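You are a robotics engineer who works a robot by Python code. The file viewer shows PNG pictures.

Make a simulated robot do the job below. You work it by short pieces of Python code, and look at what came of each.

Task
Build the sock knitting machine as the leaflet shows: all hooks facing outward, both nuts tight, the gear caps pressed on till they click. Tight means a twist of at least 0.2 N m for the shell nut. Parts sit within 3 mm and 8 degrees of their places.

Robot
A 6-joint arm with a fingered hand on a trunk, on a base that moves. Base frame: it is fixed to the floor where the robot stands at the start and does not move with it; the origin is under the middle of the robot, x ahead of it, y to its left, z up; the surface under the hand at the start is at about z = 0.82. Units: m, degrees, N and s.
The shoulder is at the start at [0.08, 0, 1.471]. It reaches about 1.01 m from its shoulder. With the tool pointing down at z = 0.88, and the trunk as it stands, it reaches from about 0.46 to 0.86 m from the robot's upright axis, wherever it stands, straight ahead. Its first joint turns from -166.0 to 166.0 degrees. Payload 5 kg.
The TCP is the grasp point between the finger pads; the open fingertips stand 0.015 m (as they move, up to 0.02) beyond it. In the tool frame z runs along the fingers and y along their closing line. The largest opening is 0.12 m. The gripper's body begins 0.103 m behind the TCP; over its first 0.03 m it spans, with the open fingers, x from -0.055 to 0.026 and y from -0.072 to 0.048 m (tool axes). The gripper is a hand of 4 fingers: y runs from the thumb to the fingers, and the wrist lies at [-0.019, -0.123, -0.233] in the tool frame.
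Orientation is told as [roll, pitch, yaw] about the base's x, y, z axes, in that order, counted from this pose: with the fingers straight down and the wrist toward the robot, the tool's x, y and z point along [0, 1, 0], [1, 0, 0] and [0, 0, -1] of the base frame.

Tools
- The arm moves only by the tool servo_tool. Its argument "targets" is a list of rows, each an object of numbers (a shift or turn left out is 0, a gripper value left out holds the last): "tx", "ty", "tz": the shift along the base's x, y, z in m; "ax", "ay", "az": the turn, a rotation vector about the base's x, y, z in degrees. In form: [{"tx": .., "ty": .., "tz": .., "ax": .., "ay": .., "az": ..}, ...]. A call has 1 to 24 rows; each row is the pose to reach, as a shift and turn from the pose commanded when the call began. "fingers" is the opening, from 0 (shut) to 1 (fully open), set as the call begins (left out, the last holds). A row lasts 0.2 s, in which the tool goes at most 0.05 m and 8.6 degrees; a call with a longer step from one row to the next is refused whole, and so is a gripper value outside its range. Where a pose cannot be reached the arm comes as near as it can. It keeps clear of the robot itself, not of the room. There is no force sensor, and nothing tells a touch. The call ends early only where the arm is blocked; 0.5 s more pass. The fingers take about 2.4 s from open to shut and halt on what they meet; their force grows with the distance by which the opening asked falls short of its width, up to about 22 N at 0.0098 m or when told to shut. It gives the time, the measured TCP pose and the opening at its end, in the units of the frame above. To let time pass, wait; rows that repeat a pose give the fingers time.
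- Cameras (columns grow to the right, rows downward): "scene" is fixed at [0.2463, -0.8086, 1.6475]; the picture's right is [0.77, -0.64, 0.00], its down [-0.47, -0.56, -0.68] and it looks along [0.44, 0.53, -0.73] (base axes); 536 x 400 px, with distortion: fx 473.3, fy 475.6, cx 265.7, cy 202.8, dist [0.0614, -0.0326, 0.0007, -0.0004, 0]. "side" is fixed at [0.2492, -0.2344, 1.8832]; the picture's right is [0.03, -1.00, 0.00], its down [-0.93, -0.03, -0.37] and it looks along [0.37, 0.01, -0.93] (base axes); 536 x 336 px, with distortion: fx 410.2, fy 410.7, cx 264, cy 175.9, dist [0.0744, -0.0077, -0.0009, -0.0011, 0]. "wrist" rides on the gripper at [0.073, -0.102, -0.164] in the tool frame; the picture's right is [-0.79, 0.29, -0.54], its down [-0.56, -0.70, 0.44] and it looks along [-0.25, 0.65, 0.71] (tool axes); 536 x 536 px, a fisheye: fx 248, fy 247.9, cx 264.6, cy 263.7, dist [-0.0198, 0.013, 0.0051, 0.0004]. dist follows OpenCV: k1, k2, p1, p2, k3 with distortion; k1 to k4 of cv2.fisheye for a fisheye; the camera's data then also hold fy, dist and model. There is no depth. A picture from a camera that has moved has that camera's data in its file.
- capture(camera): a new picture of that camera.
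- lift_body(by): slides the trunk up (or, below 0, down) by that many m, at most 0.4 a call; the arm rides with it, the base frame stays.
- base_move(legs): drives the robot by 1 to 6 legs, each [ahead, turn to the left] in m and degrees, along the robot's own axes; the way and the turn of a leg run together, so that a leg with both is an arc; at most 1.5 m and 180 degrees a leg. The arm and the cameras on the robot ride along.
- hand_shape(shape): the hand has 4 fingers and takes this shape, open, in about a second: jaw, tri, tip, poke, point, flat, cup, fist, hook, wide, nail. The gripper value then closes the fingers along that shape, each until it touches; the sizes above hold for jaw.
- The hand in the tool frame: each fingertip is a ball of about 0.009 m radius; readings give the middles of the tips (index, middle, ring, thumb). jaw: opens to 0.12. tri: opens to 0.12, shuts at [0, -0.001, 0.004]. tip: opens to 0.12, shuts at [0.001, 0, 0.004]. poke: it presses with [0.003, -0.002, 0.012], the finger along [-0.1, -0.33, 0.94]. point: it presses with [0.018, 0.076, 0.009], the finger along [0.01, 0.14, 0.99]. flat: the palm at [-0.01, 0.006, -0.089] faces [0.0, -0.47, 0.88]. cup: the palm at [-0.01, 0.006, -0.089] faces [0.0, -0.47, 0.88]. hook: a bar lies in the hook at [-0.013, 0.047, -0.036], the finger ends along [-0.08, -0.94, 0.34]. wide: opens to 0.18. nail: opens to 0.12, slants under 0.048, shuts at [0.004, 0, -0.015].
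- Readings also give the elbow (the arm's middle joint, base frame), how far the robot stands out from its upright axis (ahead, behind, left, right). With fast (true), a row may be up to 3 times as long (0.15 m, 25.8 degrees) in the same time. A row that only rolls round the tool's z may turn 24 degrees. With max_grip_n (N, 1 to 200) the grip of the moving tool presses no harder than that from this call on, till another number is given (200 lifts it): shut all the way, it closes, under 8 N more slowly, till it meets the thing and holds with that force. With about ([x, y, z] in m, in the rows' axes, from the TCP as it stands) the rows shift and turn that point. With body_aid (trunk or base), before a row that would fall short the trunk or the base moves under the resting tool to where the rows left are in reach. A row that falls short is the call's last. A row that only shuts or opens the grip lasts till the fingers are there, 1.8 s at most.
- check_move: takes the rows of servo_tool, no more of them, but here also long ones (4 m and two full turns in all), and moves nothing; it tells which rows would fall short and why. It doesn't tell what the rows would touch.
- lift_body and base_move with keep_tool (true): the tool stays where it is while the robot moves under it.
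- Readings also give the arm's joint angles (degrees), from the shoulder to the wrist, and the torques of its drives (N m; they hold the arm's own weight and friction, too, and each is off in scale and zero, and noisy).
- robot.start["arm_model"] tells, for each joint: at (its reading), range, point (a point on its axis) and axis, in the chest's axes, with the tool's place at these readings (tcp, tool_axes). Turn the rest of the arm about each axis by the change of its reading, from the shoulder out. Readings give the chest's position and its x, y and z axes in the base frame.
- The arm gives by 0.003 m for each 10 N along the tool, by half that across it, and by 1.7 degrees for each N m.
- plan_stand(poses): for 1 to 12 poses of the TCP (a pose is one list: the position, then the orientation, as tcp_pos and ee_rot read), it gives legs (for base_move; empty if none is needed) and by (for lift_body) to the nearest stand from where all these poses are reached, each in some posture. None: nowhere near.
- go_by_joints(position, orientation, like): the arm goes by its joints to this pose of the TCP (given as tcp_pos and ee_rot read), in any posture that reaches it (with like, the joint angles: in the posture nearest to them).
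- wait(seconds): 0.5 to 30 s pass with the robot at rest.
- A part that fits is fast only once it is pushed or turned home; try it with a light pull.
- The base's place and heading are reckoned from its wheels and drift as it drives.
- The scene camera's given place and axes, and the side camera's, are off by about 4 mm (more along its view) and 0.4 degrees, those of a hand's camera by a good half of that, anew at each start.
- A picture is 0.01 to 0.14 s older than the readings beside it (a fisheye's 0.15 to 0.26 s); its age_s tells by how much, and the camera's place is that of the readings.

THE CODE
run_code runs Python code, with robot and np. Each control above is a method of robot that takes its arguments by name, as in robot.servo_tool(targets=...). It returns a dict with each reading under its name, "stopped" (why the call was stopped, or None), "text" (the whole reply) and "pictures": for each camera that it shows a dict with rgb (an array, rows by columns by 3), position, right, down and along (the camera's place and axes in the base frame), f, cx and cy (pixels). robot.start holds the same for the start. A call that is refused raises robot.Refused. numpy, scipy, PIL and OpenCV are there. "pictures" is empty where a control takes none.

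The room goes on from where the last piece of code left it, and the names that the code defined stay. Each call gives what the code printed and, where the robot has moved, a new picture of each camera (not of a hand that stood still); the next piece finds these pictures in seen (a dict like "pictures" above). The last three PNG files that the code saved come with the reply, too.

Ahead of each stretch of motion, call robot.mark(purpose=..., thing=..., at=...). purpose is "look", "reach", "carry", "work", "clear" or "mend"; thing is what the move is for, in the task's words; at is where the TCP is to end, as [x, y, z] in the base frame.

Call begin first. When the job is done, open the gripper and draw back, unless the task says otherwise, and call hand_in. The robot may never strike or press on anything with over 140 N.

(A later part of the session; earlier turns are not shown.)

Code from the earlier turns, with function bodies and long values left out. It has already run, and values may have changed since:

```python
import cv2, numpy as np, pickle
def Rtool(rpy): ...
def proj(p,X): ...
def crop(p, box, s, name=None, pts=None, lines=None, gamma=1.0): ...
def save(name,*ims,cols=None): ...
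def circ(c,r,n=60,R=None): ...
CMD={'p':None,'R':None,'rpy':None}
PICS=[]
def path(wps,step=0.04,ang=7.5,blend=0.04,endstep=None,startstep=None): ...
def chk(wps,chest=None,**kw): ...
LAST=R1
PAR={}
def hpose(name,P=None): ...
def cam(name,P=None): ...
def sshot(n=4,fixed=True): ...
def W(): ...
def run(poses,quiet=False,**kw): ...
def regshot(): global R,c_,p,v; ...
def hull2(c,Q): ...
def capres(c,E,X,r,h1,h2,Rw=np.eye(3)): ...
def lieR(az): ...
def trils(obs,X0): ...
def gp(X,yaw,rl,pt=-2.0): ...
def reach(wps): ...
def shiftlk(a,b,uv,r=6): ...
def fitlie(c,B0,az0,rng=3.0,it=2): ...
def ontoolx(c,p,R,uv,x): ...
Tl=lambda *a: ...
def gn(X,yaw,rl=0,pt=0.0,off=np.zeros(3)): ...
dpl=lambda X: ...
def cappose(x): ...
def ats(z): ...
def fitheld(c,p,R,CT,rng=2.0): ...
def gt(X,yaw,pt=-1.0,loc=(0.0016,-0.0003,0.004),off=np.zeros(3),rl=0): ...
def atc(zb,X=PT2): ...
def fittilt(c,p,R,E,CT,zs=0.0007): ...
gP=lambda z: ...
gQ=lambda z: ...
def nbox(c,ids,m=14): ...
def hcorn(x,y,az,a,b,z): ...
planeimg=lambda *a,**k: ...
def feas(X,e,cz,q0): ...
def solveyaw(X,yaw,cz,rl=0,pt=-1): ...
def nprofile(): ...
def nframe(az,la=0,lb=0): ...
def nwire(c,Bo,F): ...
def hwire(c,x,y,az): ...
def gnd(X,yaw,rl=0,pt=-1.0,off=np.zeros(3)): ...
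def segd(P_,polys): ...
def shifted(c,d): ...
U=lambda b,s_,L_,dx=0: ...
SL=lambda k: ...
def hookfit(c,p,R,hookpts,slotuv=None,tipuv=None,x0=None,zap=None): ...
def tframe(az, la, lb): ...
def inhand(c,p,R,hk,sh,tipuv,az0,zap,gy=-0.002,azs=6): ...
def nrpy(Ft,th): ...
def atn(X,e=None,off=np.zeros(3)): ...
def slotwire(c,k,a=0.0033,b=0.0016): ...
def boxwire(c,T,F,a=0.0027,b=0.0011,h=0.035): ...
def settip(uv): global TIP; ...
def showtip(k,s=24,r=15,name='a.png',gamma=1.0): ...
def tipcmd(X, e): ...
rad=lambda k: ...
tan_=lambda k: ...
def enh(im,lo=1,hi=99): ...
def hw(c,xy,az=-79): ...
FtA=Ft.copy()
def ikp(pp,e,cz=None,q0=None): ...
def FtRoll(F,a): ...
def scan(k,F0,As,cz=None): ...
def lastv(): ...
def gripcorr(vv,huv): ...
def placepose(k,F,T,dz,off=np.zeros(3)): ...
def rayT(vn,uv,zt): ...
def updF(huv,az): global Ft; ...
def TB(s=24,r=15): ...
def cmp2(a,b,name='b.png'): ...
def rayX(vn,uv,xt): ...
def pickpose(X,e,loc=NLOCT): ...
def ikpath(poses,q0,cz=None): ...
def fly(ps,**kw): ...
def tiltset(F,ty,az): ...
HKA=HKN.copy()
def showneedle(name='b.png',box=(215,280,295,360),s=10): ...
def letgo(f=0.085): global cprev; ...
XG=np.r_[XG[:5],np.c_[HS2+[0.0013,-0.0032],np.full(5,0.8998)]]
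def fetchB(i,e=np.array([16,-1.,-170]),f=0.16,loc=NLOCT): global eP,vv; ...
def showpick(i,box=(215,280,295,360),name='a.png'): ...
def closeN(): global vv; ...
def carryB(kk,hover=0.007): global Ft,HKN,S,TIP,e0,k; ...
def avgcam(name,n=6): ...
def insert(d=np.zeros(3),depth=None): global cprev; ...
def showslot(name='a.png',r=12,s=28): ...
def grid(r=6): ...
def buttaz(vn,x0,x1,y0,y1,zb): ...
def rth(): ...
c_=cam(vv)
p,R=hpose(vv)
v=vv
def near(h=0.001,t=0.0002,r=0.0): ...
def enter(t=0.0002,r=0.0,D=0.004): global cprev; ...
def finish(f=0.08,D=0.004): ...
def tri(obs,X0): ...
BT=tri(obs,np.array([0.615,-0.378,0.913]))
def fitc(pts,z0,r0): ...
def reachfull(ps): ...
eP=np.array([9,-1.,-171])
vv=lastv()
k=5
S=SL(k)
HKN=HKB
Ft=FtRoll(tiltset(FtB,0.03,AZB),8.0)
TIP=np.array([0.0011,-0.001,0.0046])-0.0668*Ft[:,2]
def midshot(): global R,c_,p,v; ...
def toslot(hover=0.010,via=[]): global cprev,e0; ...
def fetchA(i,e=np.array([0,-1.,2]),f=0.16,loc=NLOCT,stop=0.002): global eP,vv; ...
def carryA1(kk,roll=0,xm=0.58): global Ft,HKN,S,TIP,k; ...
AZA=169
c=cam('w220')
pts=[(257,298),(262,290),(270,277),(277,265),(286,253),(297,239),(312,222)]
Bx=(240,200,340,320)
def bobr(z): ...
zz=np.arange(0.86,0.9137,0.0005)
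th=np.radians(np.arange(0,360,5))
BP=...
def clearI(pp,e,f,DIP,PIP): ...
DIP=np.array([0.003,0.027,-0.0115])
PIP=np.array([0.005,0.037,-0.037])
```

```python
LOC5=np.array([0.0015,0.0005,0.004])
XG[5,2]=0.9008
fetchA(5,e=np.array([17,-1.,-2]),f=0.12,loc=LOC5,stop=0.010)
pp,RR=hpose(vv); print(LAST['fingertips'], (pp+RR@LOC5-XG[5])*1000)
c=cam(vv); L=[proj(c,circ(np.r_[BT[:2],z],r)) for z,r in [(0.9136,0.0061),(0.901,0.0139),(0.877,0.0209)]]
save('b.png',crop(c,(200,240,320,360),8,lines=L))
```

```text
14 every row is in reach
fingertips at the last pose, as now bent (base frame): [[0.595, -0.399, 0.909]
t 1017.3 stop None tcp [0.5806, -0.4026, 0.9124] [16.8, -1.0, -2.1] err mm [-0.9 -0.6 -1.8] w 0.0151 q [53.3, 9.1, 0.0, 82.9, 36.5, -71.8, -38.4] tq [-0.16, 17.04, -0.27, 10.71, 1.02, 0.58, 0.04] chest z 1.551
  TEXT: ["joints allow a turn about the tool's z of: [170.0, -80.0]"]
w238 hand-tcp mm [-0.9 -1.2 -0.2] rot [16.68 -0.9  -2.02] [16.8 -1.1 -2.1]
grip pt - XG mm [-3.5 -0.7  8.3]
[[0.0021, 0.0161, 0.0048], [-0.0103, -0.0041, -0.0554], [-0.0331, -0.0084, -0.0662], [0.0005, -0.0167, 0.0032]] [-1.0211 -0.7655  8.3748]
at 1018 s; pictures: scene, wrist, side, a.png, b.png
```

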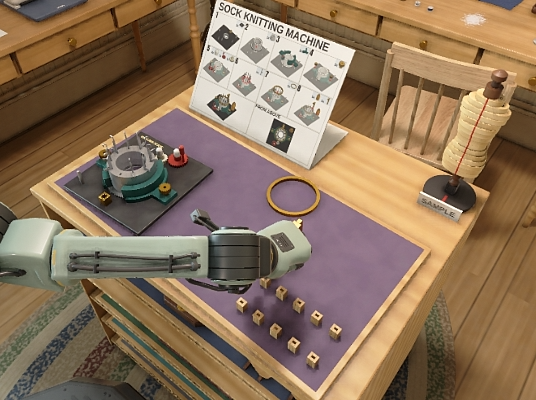

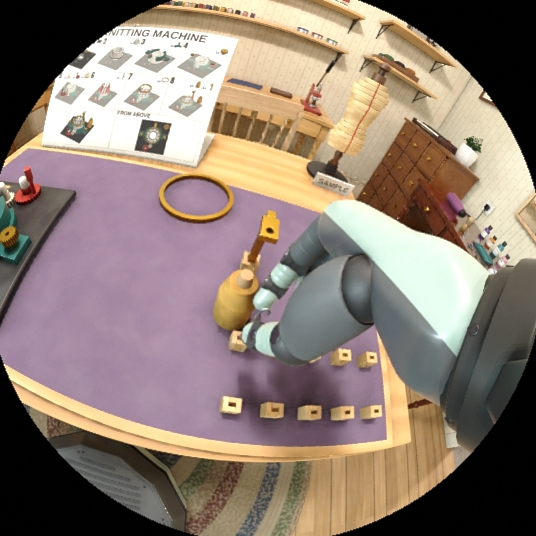

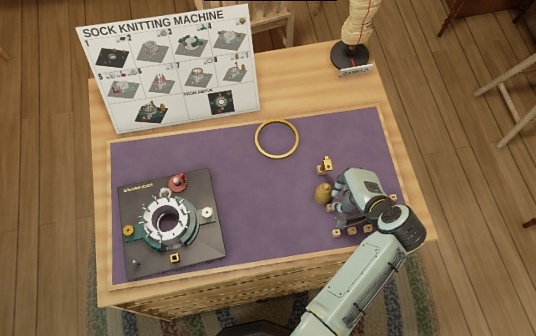

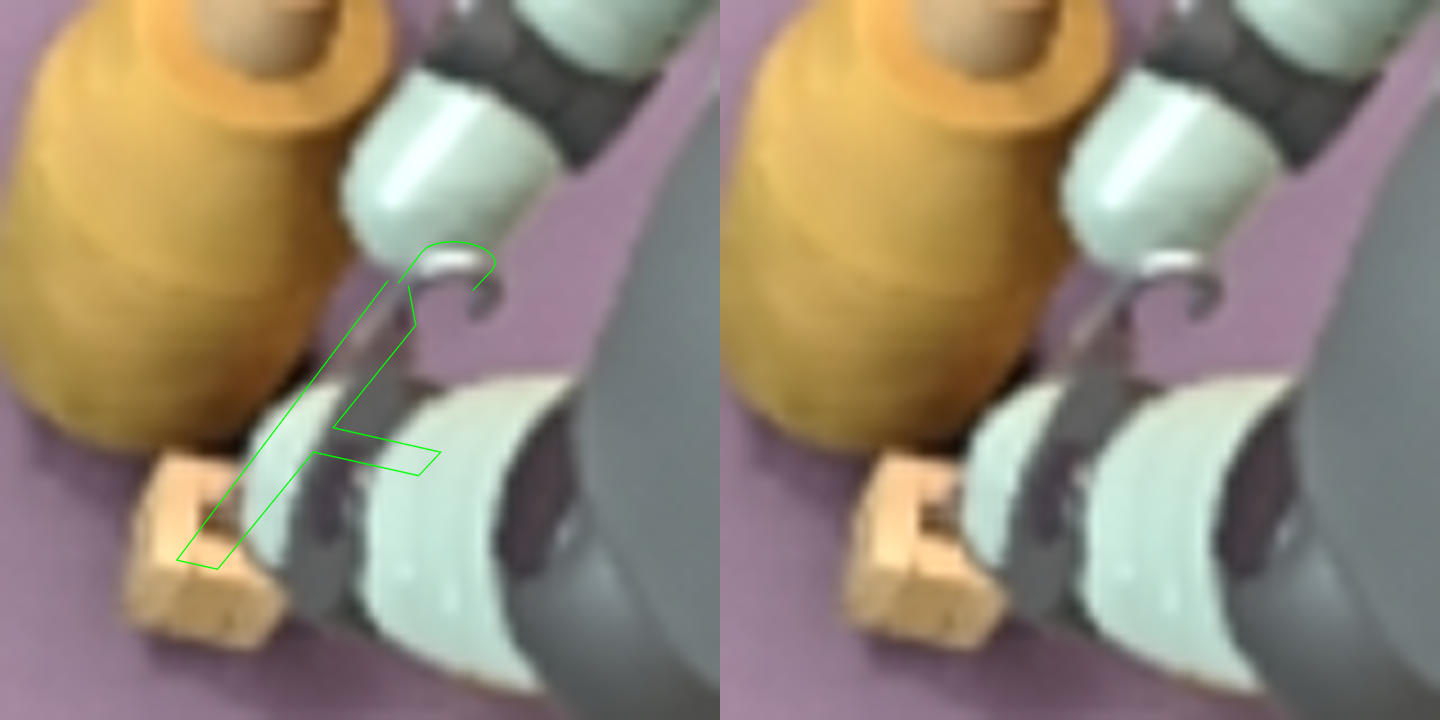

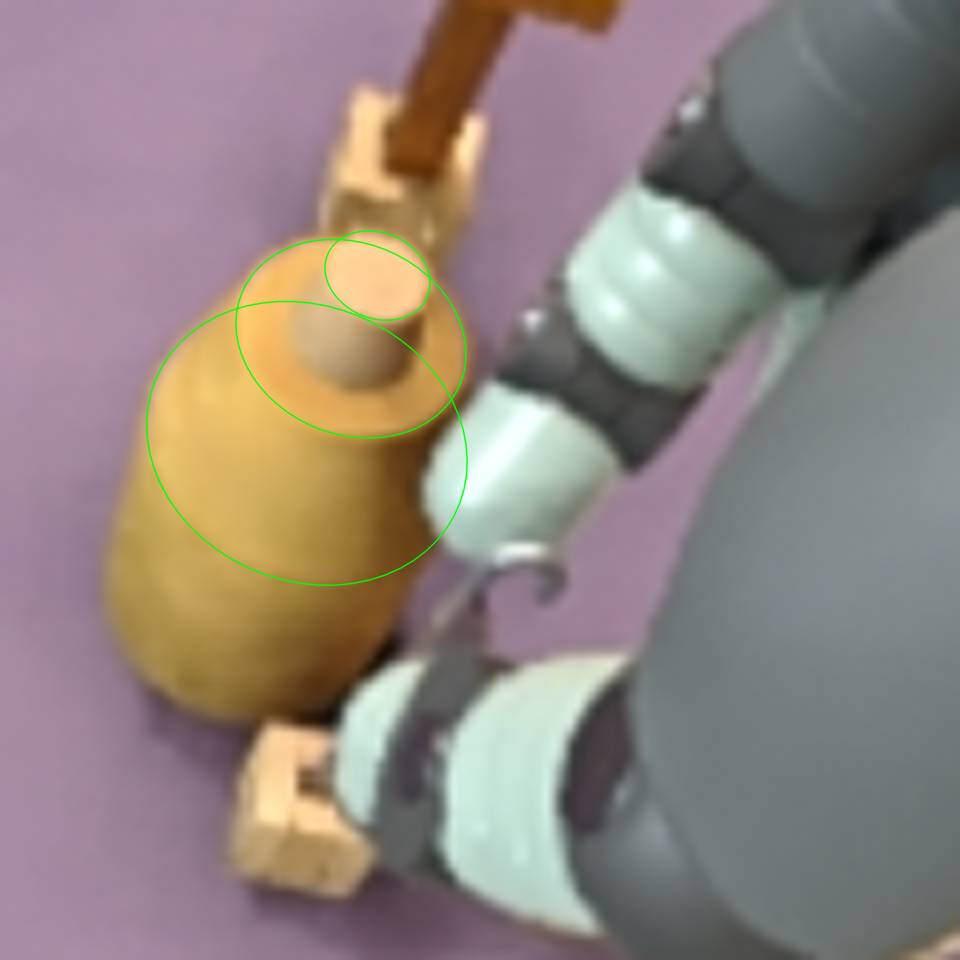

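```python
P=CMD['p'].copy()
run([(P-[0,0,0.005],eP),(P-[0,0,0.008],eP)],quiet=True)
def carryA2(kk,roll):
    global k,S,HKN,Ft,TIP
    closeN()
    k=kk; S=SL(k); HKN=HKA
    Ft=FtRoll(tiltset(FtA,0.06,AZA),-roll); TIP=np.array([0.0011,-0.0005,0.0046])-0.068*Ft[:,2]
    Q,e=placepose(k,Ft,TIP,0.010); print(Q,e)
    P=CMD['p'].copy()
    robot.mark(purpose='carry',thing='needle',at=(Q-[0,0,0.018]).round(3).tolist())
    lift=[(P+[0,0,h],eP) for h in (0.004,0.011,0.02,0.032)]
    c0=CMD['p'].copy(); CMD['p']=lift[-1][0].copy()
    wps=[(P+[-0.008,0.0,0.075],eP),(np.r_[P[:2]+[-0.018,0.035],1.003],eP+[0,0,-6]),(np.array([0.57,-0.22,1.003]),0.5*(eP+e))]
    kw=dict(step=0.04,ang=7.5,blend=0.025,startstep=0.02)
    ps=path(wps,**kw); CMD['p']=c0; ps=lift+ps
    t=reachfull(ps); print(len(ps),t[:60]); assert t.startswith('every')
    run(ps); midshot()
carryA2(6,17)
```

```text
w 0.0
[ 0.4813 -0.0054  0.9869] [ 13.1821  -3.452  -68.8824]
12 every row is in reach
fingertips at the last pose, as now be
t 1023.0 stop None tcp [0.5688, -0.2206, 1.0018] [14.8, -2.4, -35.5] err mm [-1.2 -0.6 -1.2] w 0.0 q [15.0, -10.0, 0.0, 118.9, -11.0, -68.5, 38.2] tq [0.89, 8.78, -0.38, 11.27, -0.08, 1.21, 0.01] chest z 1.551
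  TEXT: ["joints allow a turn about the tool's z of: [70.0, -140.0]"]
w239 hand-tcp mm [ 1.2 -0.7 -0.5] rot [ 14.81  -2.2  -35.28] [ 14.9  -2.3 -35.4]
box (225, 329, 255, 359) x 24 tip-slot [  87.1 -211.9   24.8]
[[0.0026, 0.0086, 0.0049], [-0.011, -0.0041, -0.0634], [-0.0321, -0.0072, -0.0737], [0.0001, -0.0089, 0.004]]
at 1024 s; pictures: scene, wrist, side, a.png, b.png
```

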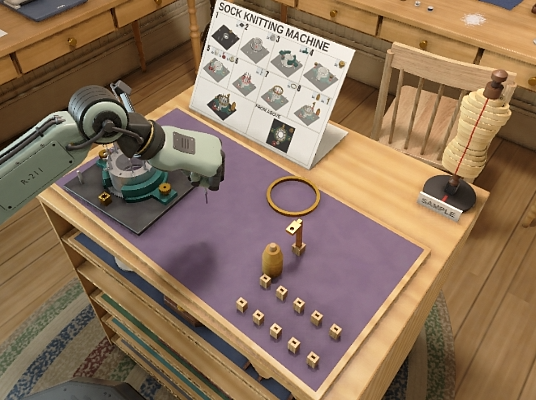

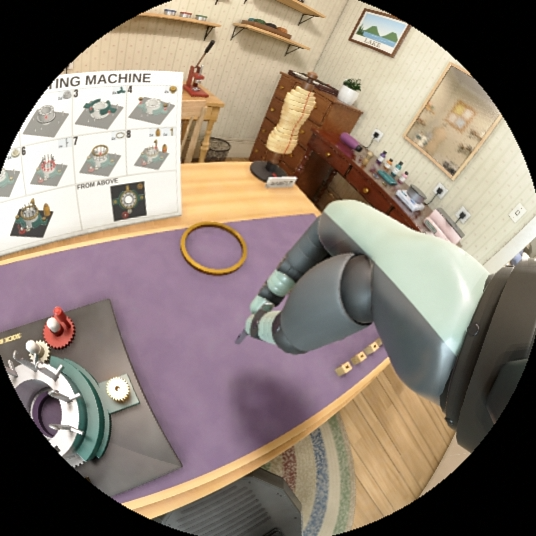

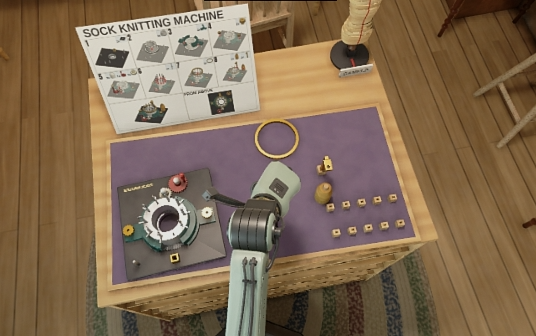

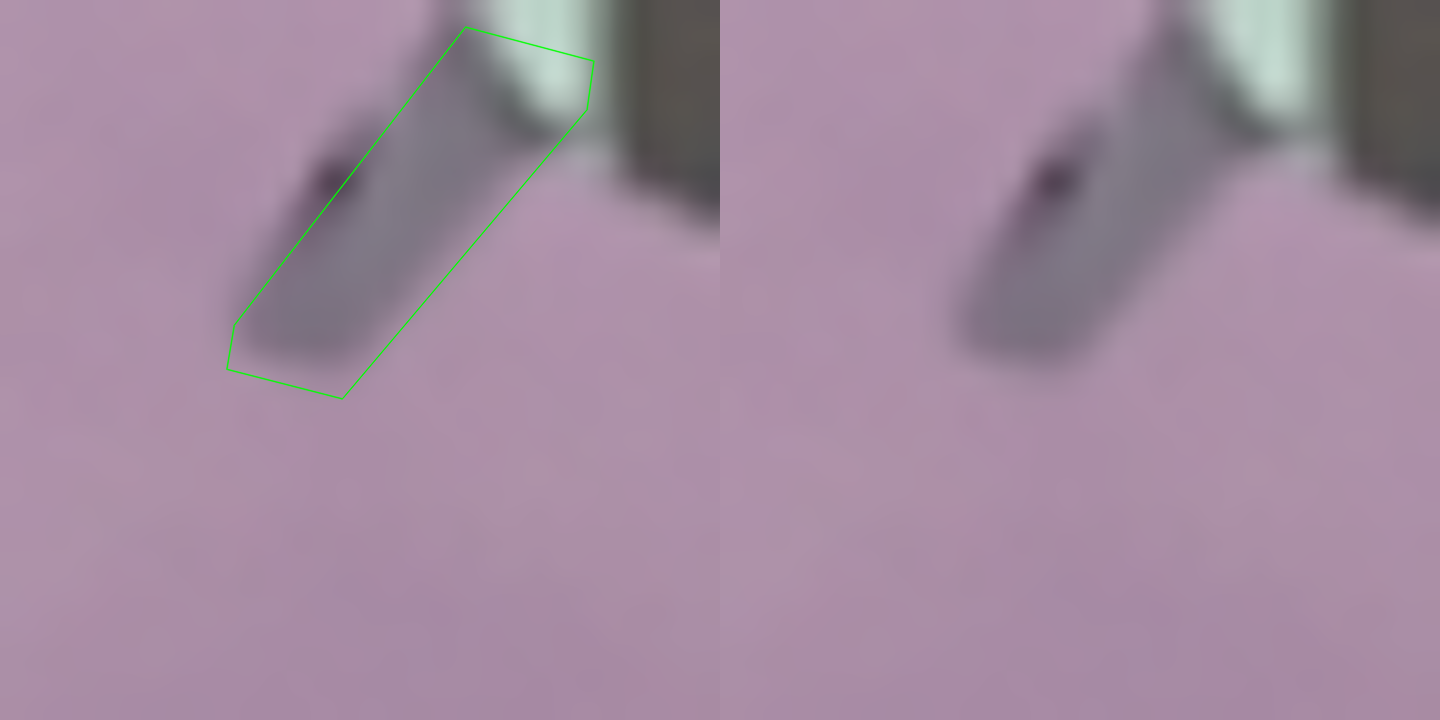

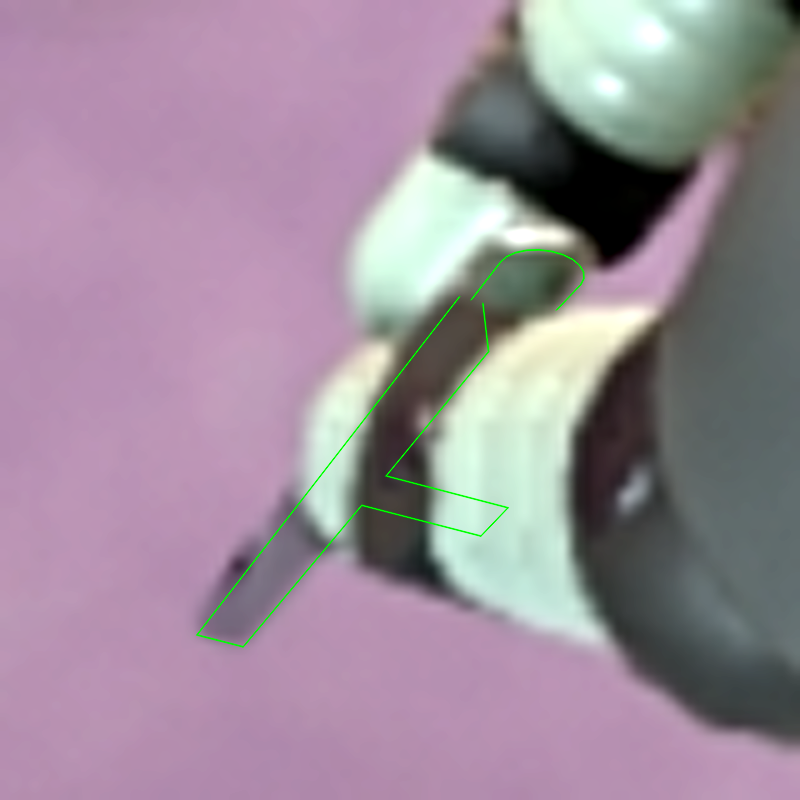

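```python
settip(U((225,329,255,359),24,[(289,339)])[0])
HKN=np.array([0.0008,0,0.0898]); updF(U((215,280,295,360),10,[(533,237)])[0],AZA); showneedle('c.png')
Q,e0=placepose(k,Ft,TIP,0.008); print(Q,e0)
def tp(X,e): return np.array(X)-Rtool(e)@TIP, np.array(e,float)
wps=[tp([0.525,-0.085,0.928],e0+[2,0,16]),tp([0.482,-0.045,0.924],e0+[1,0,6]),tp(np.r_[(S+0.012*rad(k))[:2],0.920],e0),(Q,e0)]
kw=dict(step=0.035,ang=7.5,blend=0.015,endstep=0.008,startstep=0.02)
ps=path(wps,**kw); print(reachfull(ps+[(Q-[0,0,0.02],e0)])[:200]); chk(wps,**kw)
for pp,e in ps:
    T_=pp+Rtool(e)@TIP; print(T_.round(3),np.round(e),'nearest needle',min(np.linalg.norm(T_[:2]-(SL(j)+0.003*rad(j))[:2]) for j in range(10) if j!=k).round(3))
```

```text
tip moved [0.3 1.1 0.1] tip-slot [  88.1 -212.3   24.8]
up in tool [ 0.2374  0.0537 -0.9699] rpy [ 13.75  -3.08 -70.12]
[ 0.4801 -0.0052  0.9848] [ 13.7513  -3.0759 -70.1221]
every row is in reach
fingertips at the last pose, as now bent (base frame): [[0.486, -0.013, 0.959], [0.453, -0.007, 1.023], [0.43, -0.012, 1.026], [0.477, 0.003, 0.959]]
rows 9 max ik err 0.0 qmin [ -37.  -12.    0.  105.  -44. -111.   47.] qmax [ 10.   1.   0. 120. -16. -70. 109.] max dq 11.6
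[ 0.564 -0.194  0.93 ] [ 15.  -2. -39.] nearest needle 0.169
[ 0.554 -0.165  0.93 ] [ 15.  -3. -43.] nearest needle 0.139
[ 0.543 -0.135  0.929] [ 15.  -3. -47.] nearest needle 0.108
[ 0.532 -0.105  0.928] [ 16.  -3. -51.] nearest needle 0.077
[ 0.517 -0.077  0.927] [ 16.  -3. -56.] nearest needle 0.053
[ 0.493 -0.055  0.925] [ 15.  -3. -62.] nearest needle 0.032
[ 0.478 -0.031  0.922] [ 14.  -3. -67.] nearest needle 0.026
[ 0.476 -0.011  0.919] [ 14.  -3. -70.] nearest needle 0.032
[ 0.483 -0.004  0.913] [ 14.  -3. -70.] nearest needle 0.029
at 1024 s; pictures: scene, wrist, side, c.png
```

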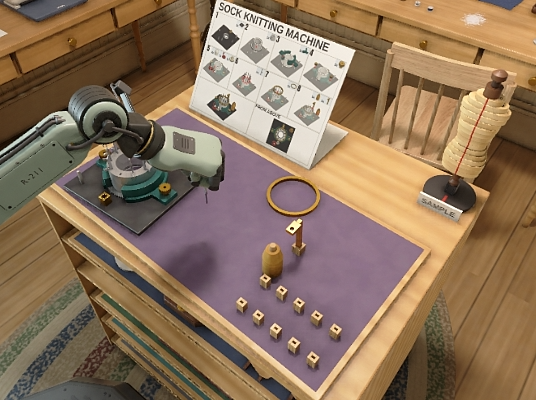

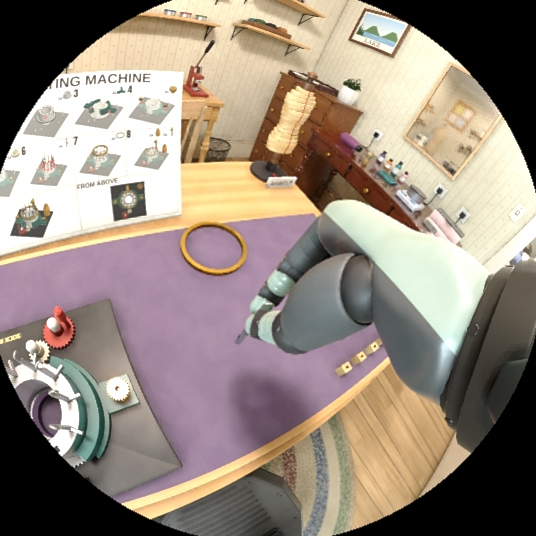

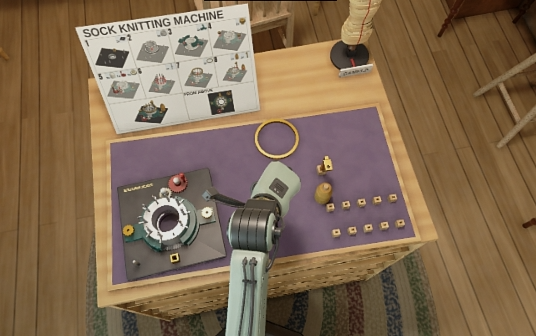

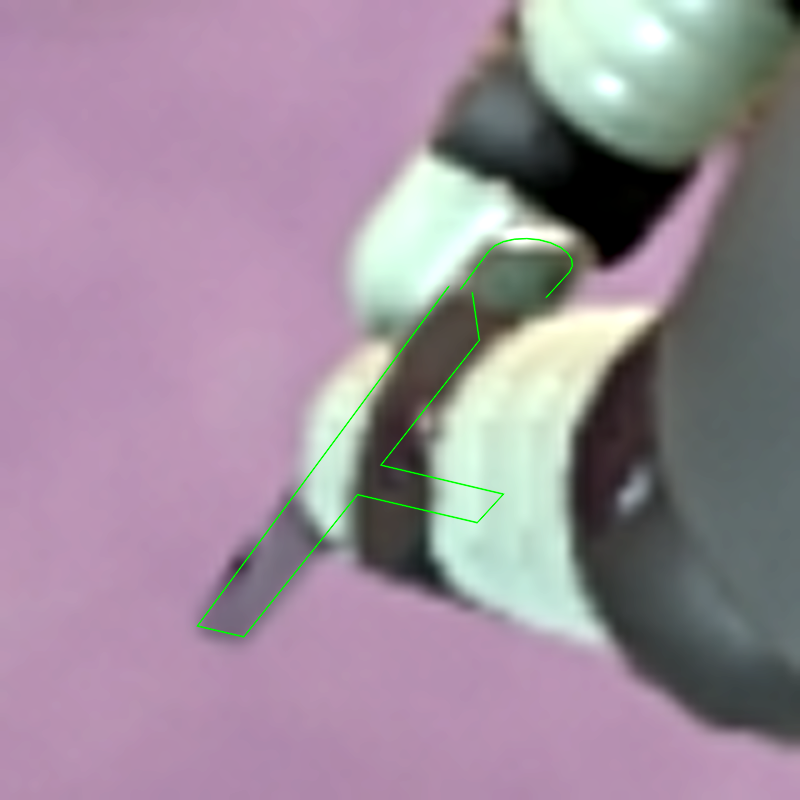

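```python
import inspect
robot.mark(purpose='carry',thing='needle',at=np.round(ps[-1][0],3).tolist())
cprev=c_; fly(ps); regshot(); rth(); showtip(k,name='a.png'); cmp2(cprev,c_)
```

```text
t 1025.8 stop None tcp [0.481, -0.0047, 0.9828] [13.3, -3.1, -70.1] err mm [ 0.9  0.5 -2. ] w 0.0 q [-36.6, 1.2, 0.0, 104.3, -44.1, -110.4, 109.4] tq [1.06, 12.16, -0.22, 9.35, -0.83, 0.11, 0.03] chest z 1.551
  TEXT: ["joints allow a turn about the tool's z of: [10.0, -60.0]"]
w240 hand-tcp mm [-0.3 -0.3 -0.3] rot [ 13.34  -3.02 -69.95] [ 13.4  -3.  -70.1]
rad -0.50 tan -0.10 h 5.90 tip px [236.56 342.65] slot px [235.59 344.43]
box (225, 328, 255, 358) x 24 tip-slot [0.4 0.4 5.9]
at 1026 s; pictures: scene, wrist, side, a.png, b.png
```

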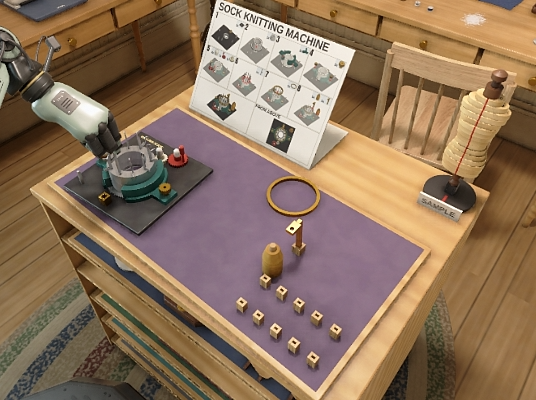

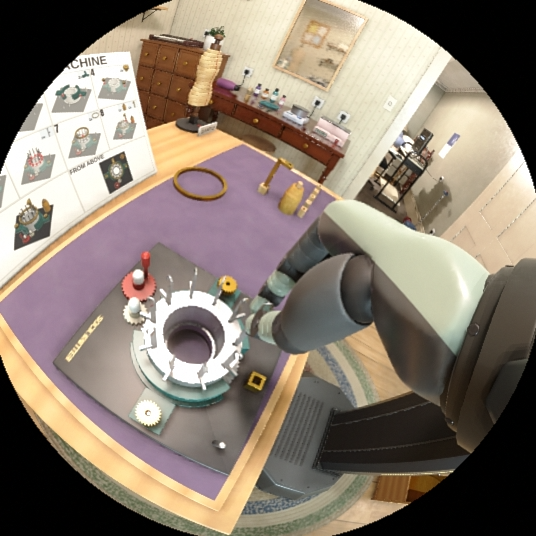

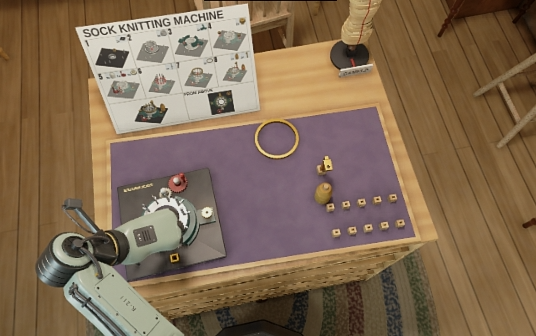

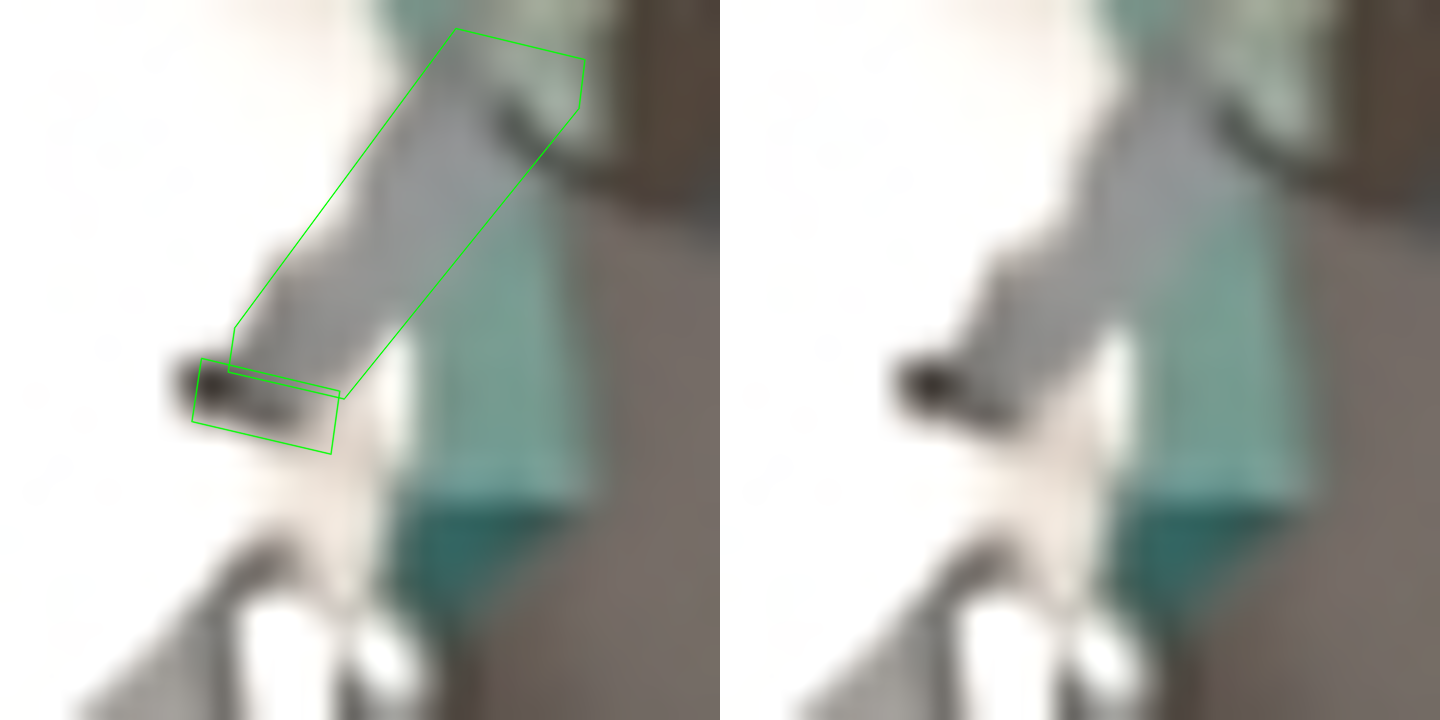

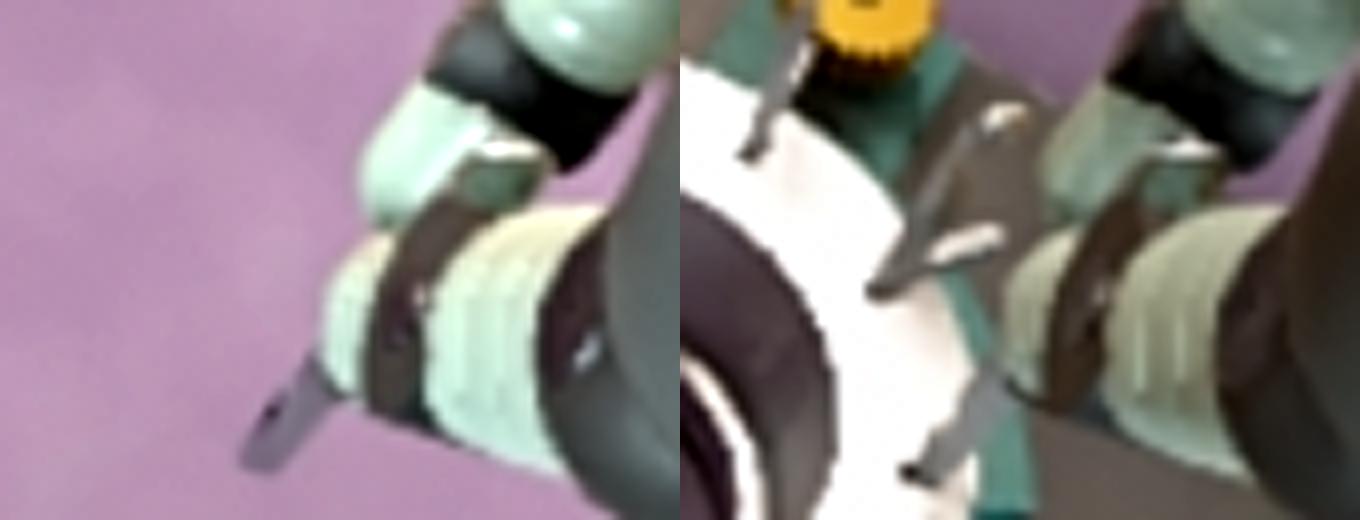

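```python
near(h=0.0012,t=-0.0002,r=-0.0003); showtip(k,name='a.png')
```

```text
w241 hand-tcp mm [-0.3 -0.5  0.2] rot [ 13.33  -3.03 -70.01] [ 13.5  -3.  -70.1]
rad 1.57 tan -0.43 h 1.71 tip px [236.56 342.65] slot px [234.81 342.48]
box (225, 328, 255, 358) x 24 tip-slot [-1.6 -0.5  1.7]
at 1028 s; pictures: scene, wrist, side, a.png
```

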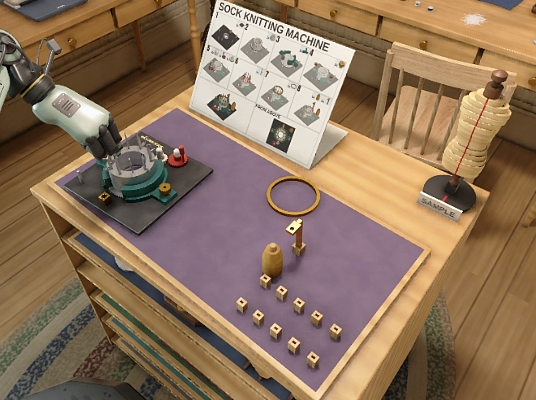

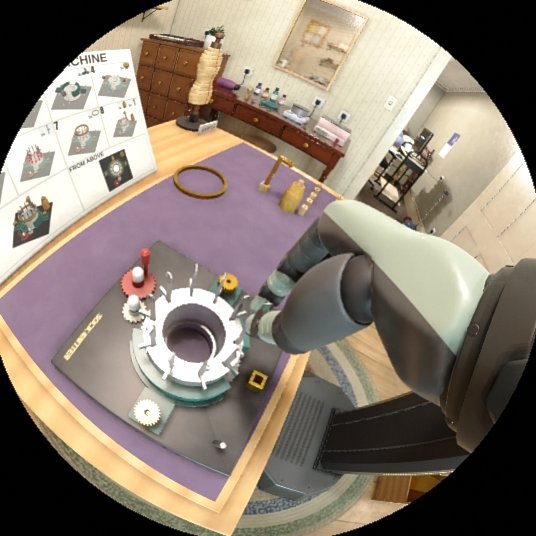

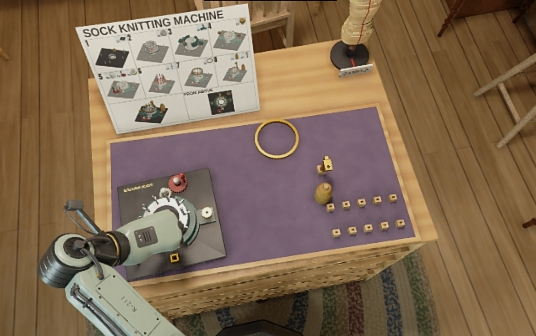

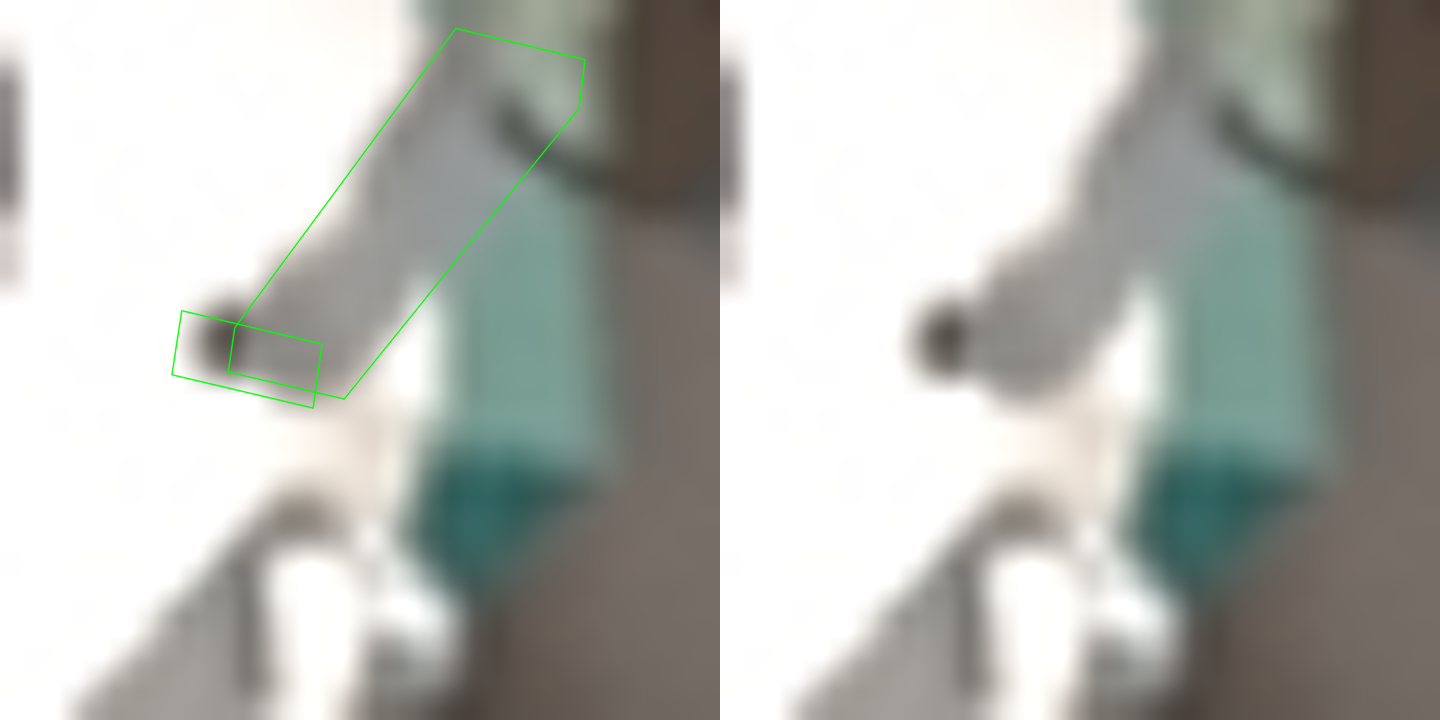

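```python
print(LAST['tcp_pos'],CMD['p'],p,hpose('w240')[0], PAR['v_w240'],PAR['v_w241'])
ims=[]
for vv in ['w240','w241']:
    cc=cam(vv); ims.append(crop(cc,(135,280,255,400),6,lines=[slotwire(cc,j) for j in range(10)]+[proj(cc,circ(np.r_[0.5222,0.0198,0.9046],r)) for r in (0.054,0.034)],gamma=1.6))
save('a.png',*ims)
for vv in ['w240','w241']:
    print(cam(vv)['rgb'][339:349,230:242].mean(2).round().astype(int))
```

```text
[0.479, -0.0055, 0.9785] [ 0.4799 -0.0052  0.9801] [ 0.4789 -0.0056  0.9785] [ 0.4809 -0.0048  0.9827] [0. 0. 0. 0. 0. 0.] [0. 0. 0. 0. 0. 0.]
[[255 255 255 255 255 242 166 155 152 150 148 148]
 [255 255 255 255 255 214 141 140 146 147 148 149]
 [255 255 255 255 245 174 132 137 142 144 152 174]
 [255 255 239 217 192 136 128 138 141 147 175 229]
 [255 255 162  91  96 118 128 140 146 167 212 245]
 [255 255 165  80  81 106 118 143 173 202 230 246]
 [255 255 222 172 154 121 111 145 189 214 223 237]
 [255 255 255 252 244 216 187 187 204 213 210 220]
 [255 255 255 255 254 247 232 222 218 215 202 185]
 [255 255 255 254 254 248 240 232 228 223 206 150]]
[[255 255 255 255 255 246 179 158 154 154 154 153]
 [254 255 255 228 187 185 147 143 150 154 153 162]
 [255 255 249 162  99 131 137 139 147 152 158 188]
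 [255 255 237 144  90 132 138 139 143 150 180 240]
 [255 255 253 192 142 163 145 140 145 163 209 253]
 [255 255 255 255 255 251 198 171 178 201 228 245]
 [255 255 255 255 255 255 246 235 228 221 217 226]
 [255 255 255 255 255 254 252 247 241 229 217 224]
 [255 255 255 254 255 254 248 237 231 229 225 229]
 [254 255 255 255 255 252 209 185 197 217 223 217]]
at 1028 s; pictures: a.png
```

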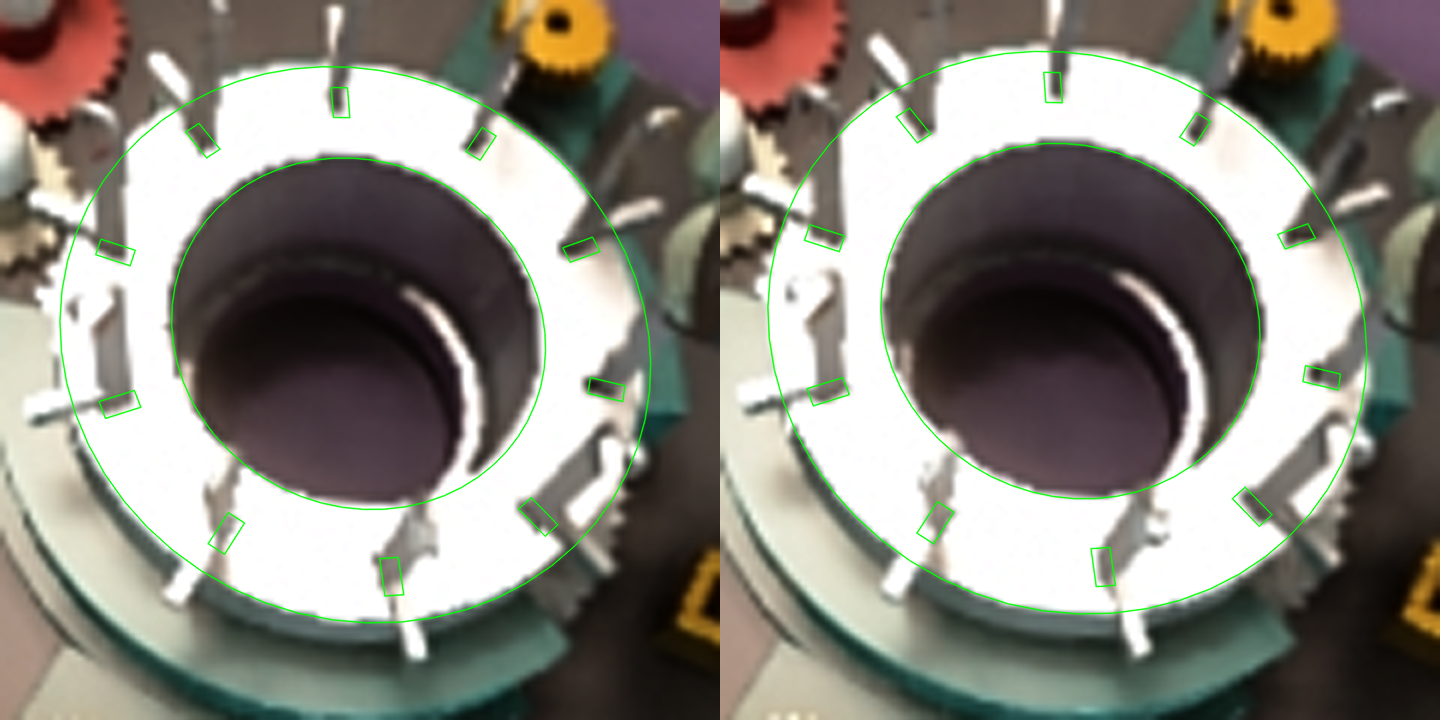

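```python
from scipy.ndimage import map_coordinates
CC=np.array([0.5222,0.0198,0.9046])
def borefit(cc,r0=0.034,thr=185,show=False):
    g=cc['rgb'].astype(float).mean(2); out=[]
    for a in np.radians(np.arange(0,360,3)):
        rr=np.arange(r0-0.004,r0+0.0045,0.0001)
        X=CC+np.c_[rr*np.cos(a),rr*np.sin(a),0*rr]; u=proj(cc,X)
        pr=map_coordinates(g,[u[:,1],u[:,0]],order=1)
        if pr[:8].mean()<140 and pr[-15:].min()>235:
            i=np.where(pr<thr)[0]
            if len(i): 
                i=i[-1]; out.append((a,rr[i]+0.0001*(thr-pr[i])/(pr[i+1]-pr[i])))
    o=np.array(out); A=np.c_[np.cos(o[:,0]),np.sin(o[:,0]),np.ones(len(o))]
    m=np.ones(len(o),bool)
    for it in range(4):
        x=np.linalg.lstsq(A[m],o[m,1],rcond=None)[0]; e=A@x-o[:,1]; m=np.abs(e)<max(2.2*e[m].std(),0.0002)
    return x,m.sum(),e[m].std()
for i in list(range(214,242)):
    vv='w%d'%i
    try:
        if np.linalg.norm(hpose(vv)[0][:2]-CC[:2])<0.08:
            x,n,s=borefit(cam(vv)); print(vv,(x*1000).round(2),n,round(s*1000,2),(PAR['v_'+vv][:3]*1000).round(1))
    except Exception as ex: print(vv,ex)
```

```text
w215 [-0.13 -0.47 34.06] 52 0.17 [-0.6 -0.8 -1.3]
w216 [ 0.13 -0.02 34.28] 49 0.17 [ 0.1 -0.4  0.6]
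w217 [ 0.02 -0.21 34.29] 53 0.18 [0.7 0.1 0.8]
w218 [ 0.25 -0.3  34.34] 48 0.13 [0.3 0.4 1.1]
w219 [ 0.31 -0.37 34.56] 49 0.15 [0.  0.4 0.4]
w222 [ 0.34 -0.02 33.86] 72 0.23 [0.3 0.2 0.4]
w223 [-0.04 -0.29 33.72] 70 0.2 [0.2 0.2 0.2]
w224 [ 0.28 -0.01 33.8 ] 73 0.21 [-0.1  0.5 -0.3]
w225 [ 0.16  0.07 33.7 ] 70 0.19 [ 0.5 -0.7  0.4]
w226 [ 0.03 -0.12 33.72] 68 0.17 [-0.4 -0.2  0.5]
w227 [ 0.11 -0.12 33.9 ] 72 0.21 [ 0.8 -1.4  0.6]
w228 [ 0.07  0.19 33.79] 68 0.22 [ 1.5 -0.1  0.3]
w229 [-0.02  0.08 33.72] 63 0.18 [-1.  -0.4  0.2]
w230 [ 0.18  0.2  33.72] 64 0.23 [ 0.4  0.6 -0. ]
w233 [-0.35 -0.37 33.73] 95 0.21 [0. 0. 0.]
w234 [-0.73 -0.62 33.87] 96 0.17 [0. 0. 0.]
w235 [-1.02  0.54 33.67] 91 0.18 [0. 0. 0.]
w236 [-0.24  0.   33.96] 93 0.18 [0. 0. 0.]
w237 [ 0.15 -0.18 33.74] 83 0.17 [0. 0. 0.]
w240 [ 1.18  0.14 33.72] 101 0.19 [0. 0. 0.]
w241 [-0.14 -0.89 33.91] 98 0.21 [0. 0. 0.]
at 1028 s; pictures: none, as the robot has not moved
```

```python
def borereg(vv):
    for it in range(3):
        x,n,s=borefit(cam(vv)); d=x[:2]-np.array([0.00012,-0.00005])
        PAR['v_'+vv]=PAR['v_'+vv].copy(); PAR['v_'+vv][:2]-=d
    x,n,s=borefit(cam(vv)); print(vv,'reg',(PAR['v_'+vv][:3]*1000).round(2),(x*1000).round(2),n)
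def regshot():
    global v,c_,p,R
    v=sshot(); borereg(v); c_=cam(v); p,R=hpose(v); return v
borereg(v); c_=cam(v); p,R=hpose(v); rth()
near(h=0.0012,t=-0.0001,r=-0.0002); showtip(k,name='a.png')
```

```text
w241 reg [0.26 0.85 0.  ] [ 0.12 -0.05 33.91] 102
rad 0.90 tan -1.01 h 1.71 tip px [236.56 342.65] slot px [235.47 342.14]
w242 hand-tcp mm [-0.8 -0.3  0.2] rot [ 13.44  -3.09 -70.  ] [ 13.5  -3.  -70.1]
w242 reg [0.42 0.19 0.  ] [ 0.12 -0.05 33.66] 98
rad -0.49 tan 0.24 h 0.50 tip px [236.56 342.65] slot px [236.84 343.1 ]
box (225, 328, 255, 358) x 24 tip-slot [0.5 0.1 0.5]
at 1029 s; pictures: scene, wrist, side, a.png
```

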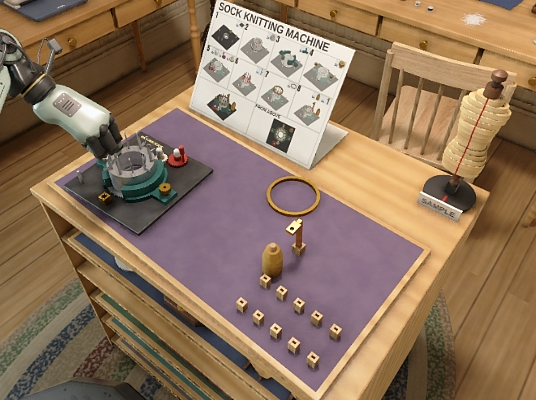

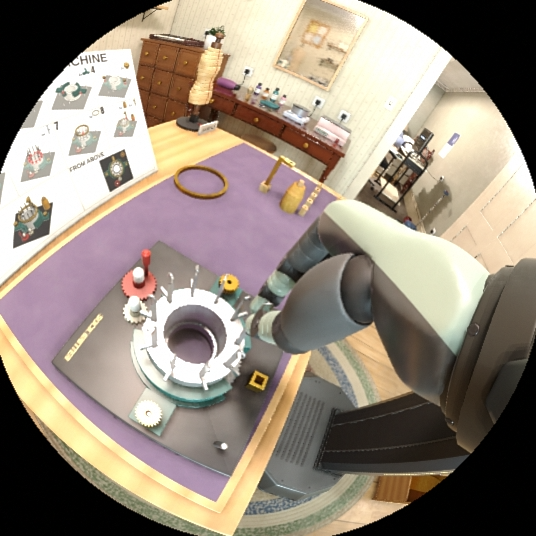

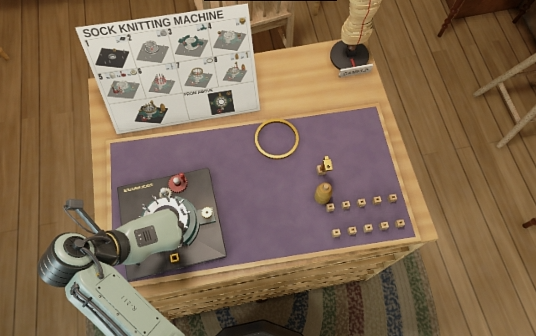

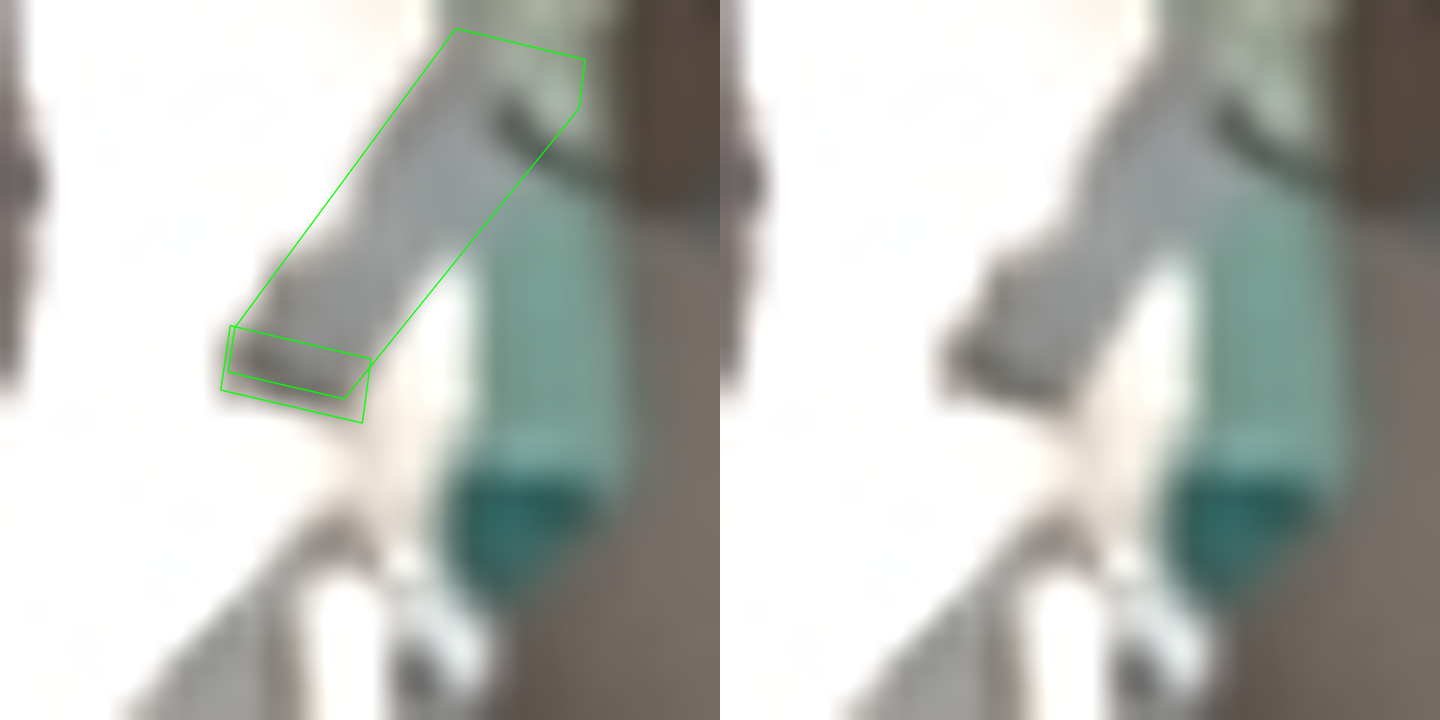

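```python
enter(t=0.0001,r=-0.0004,D=0.003)
```

```text
w243 hand-tcp mm [-1.4  0.4  0.9] rot [ 13.4   -3.07 -70.  ] [ 13.4  -3.  -70.1]
w243 reg [-0.83  1.03  0.  ] [ 0.12 -0.05 33.78] 97
rad -0.45 tan -0.21 h -2.07 tip px [236.56 342.65] slot px [237.5  341.93]
tips moved [[0.0, 0.0, 0.0], [0.0, 0.0, 0.0]] dW [ 0.15 -0.36 -0.2   0.03]
at 1030 s; pictures: scene, wrist, side, b.png
```

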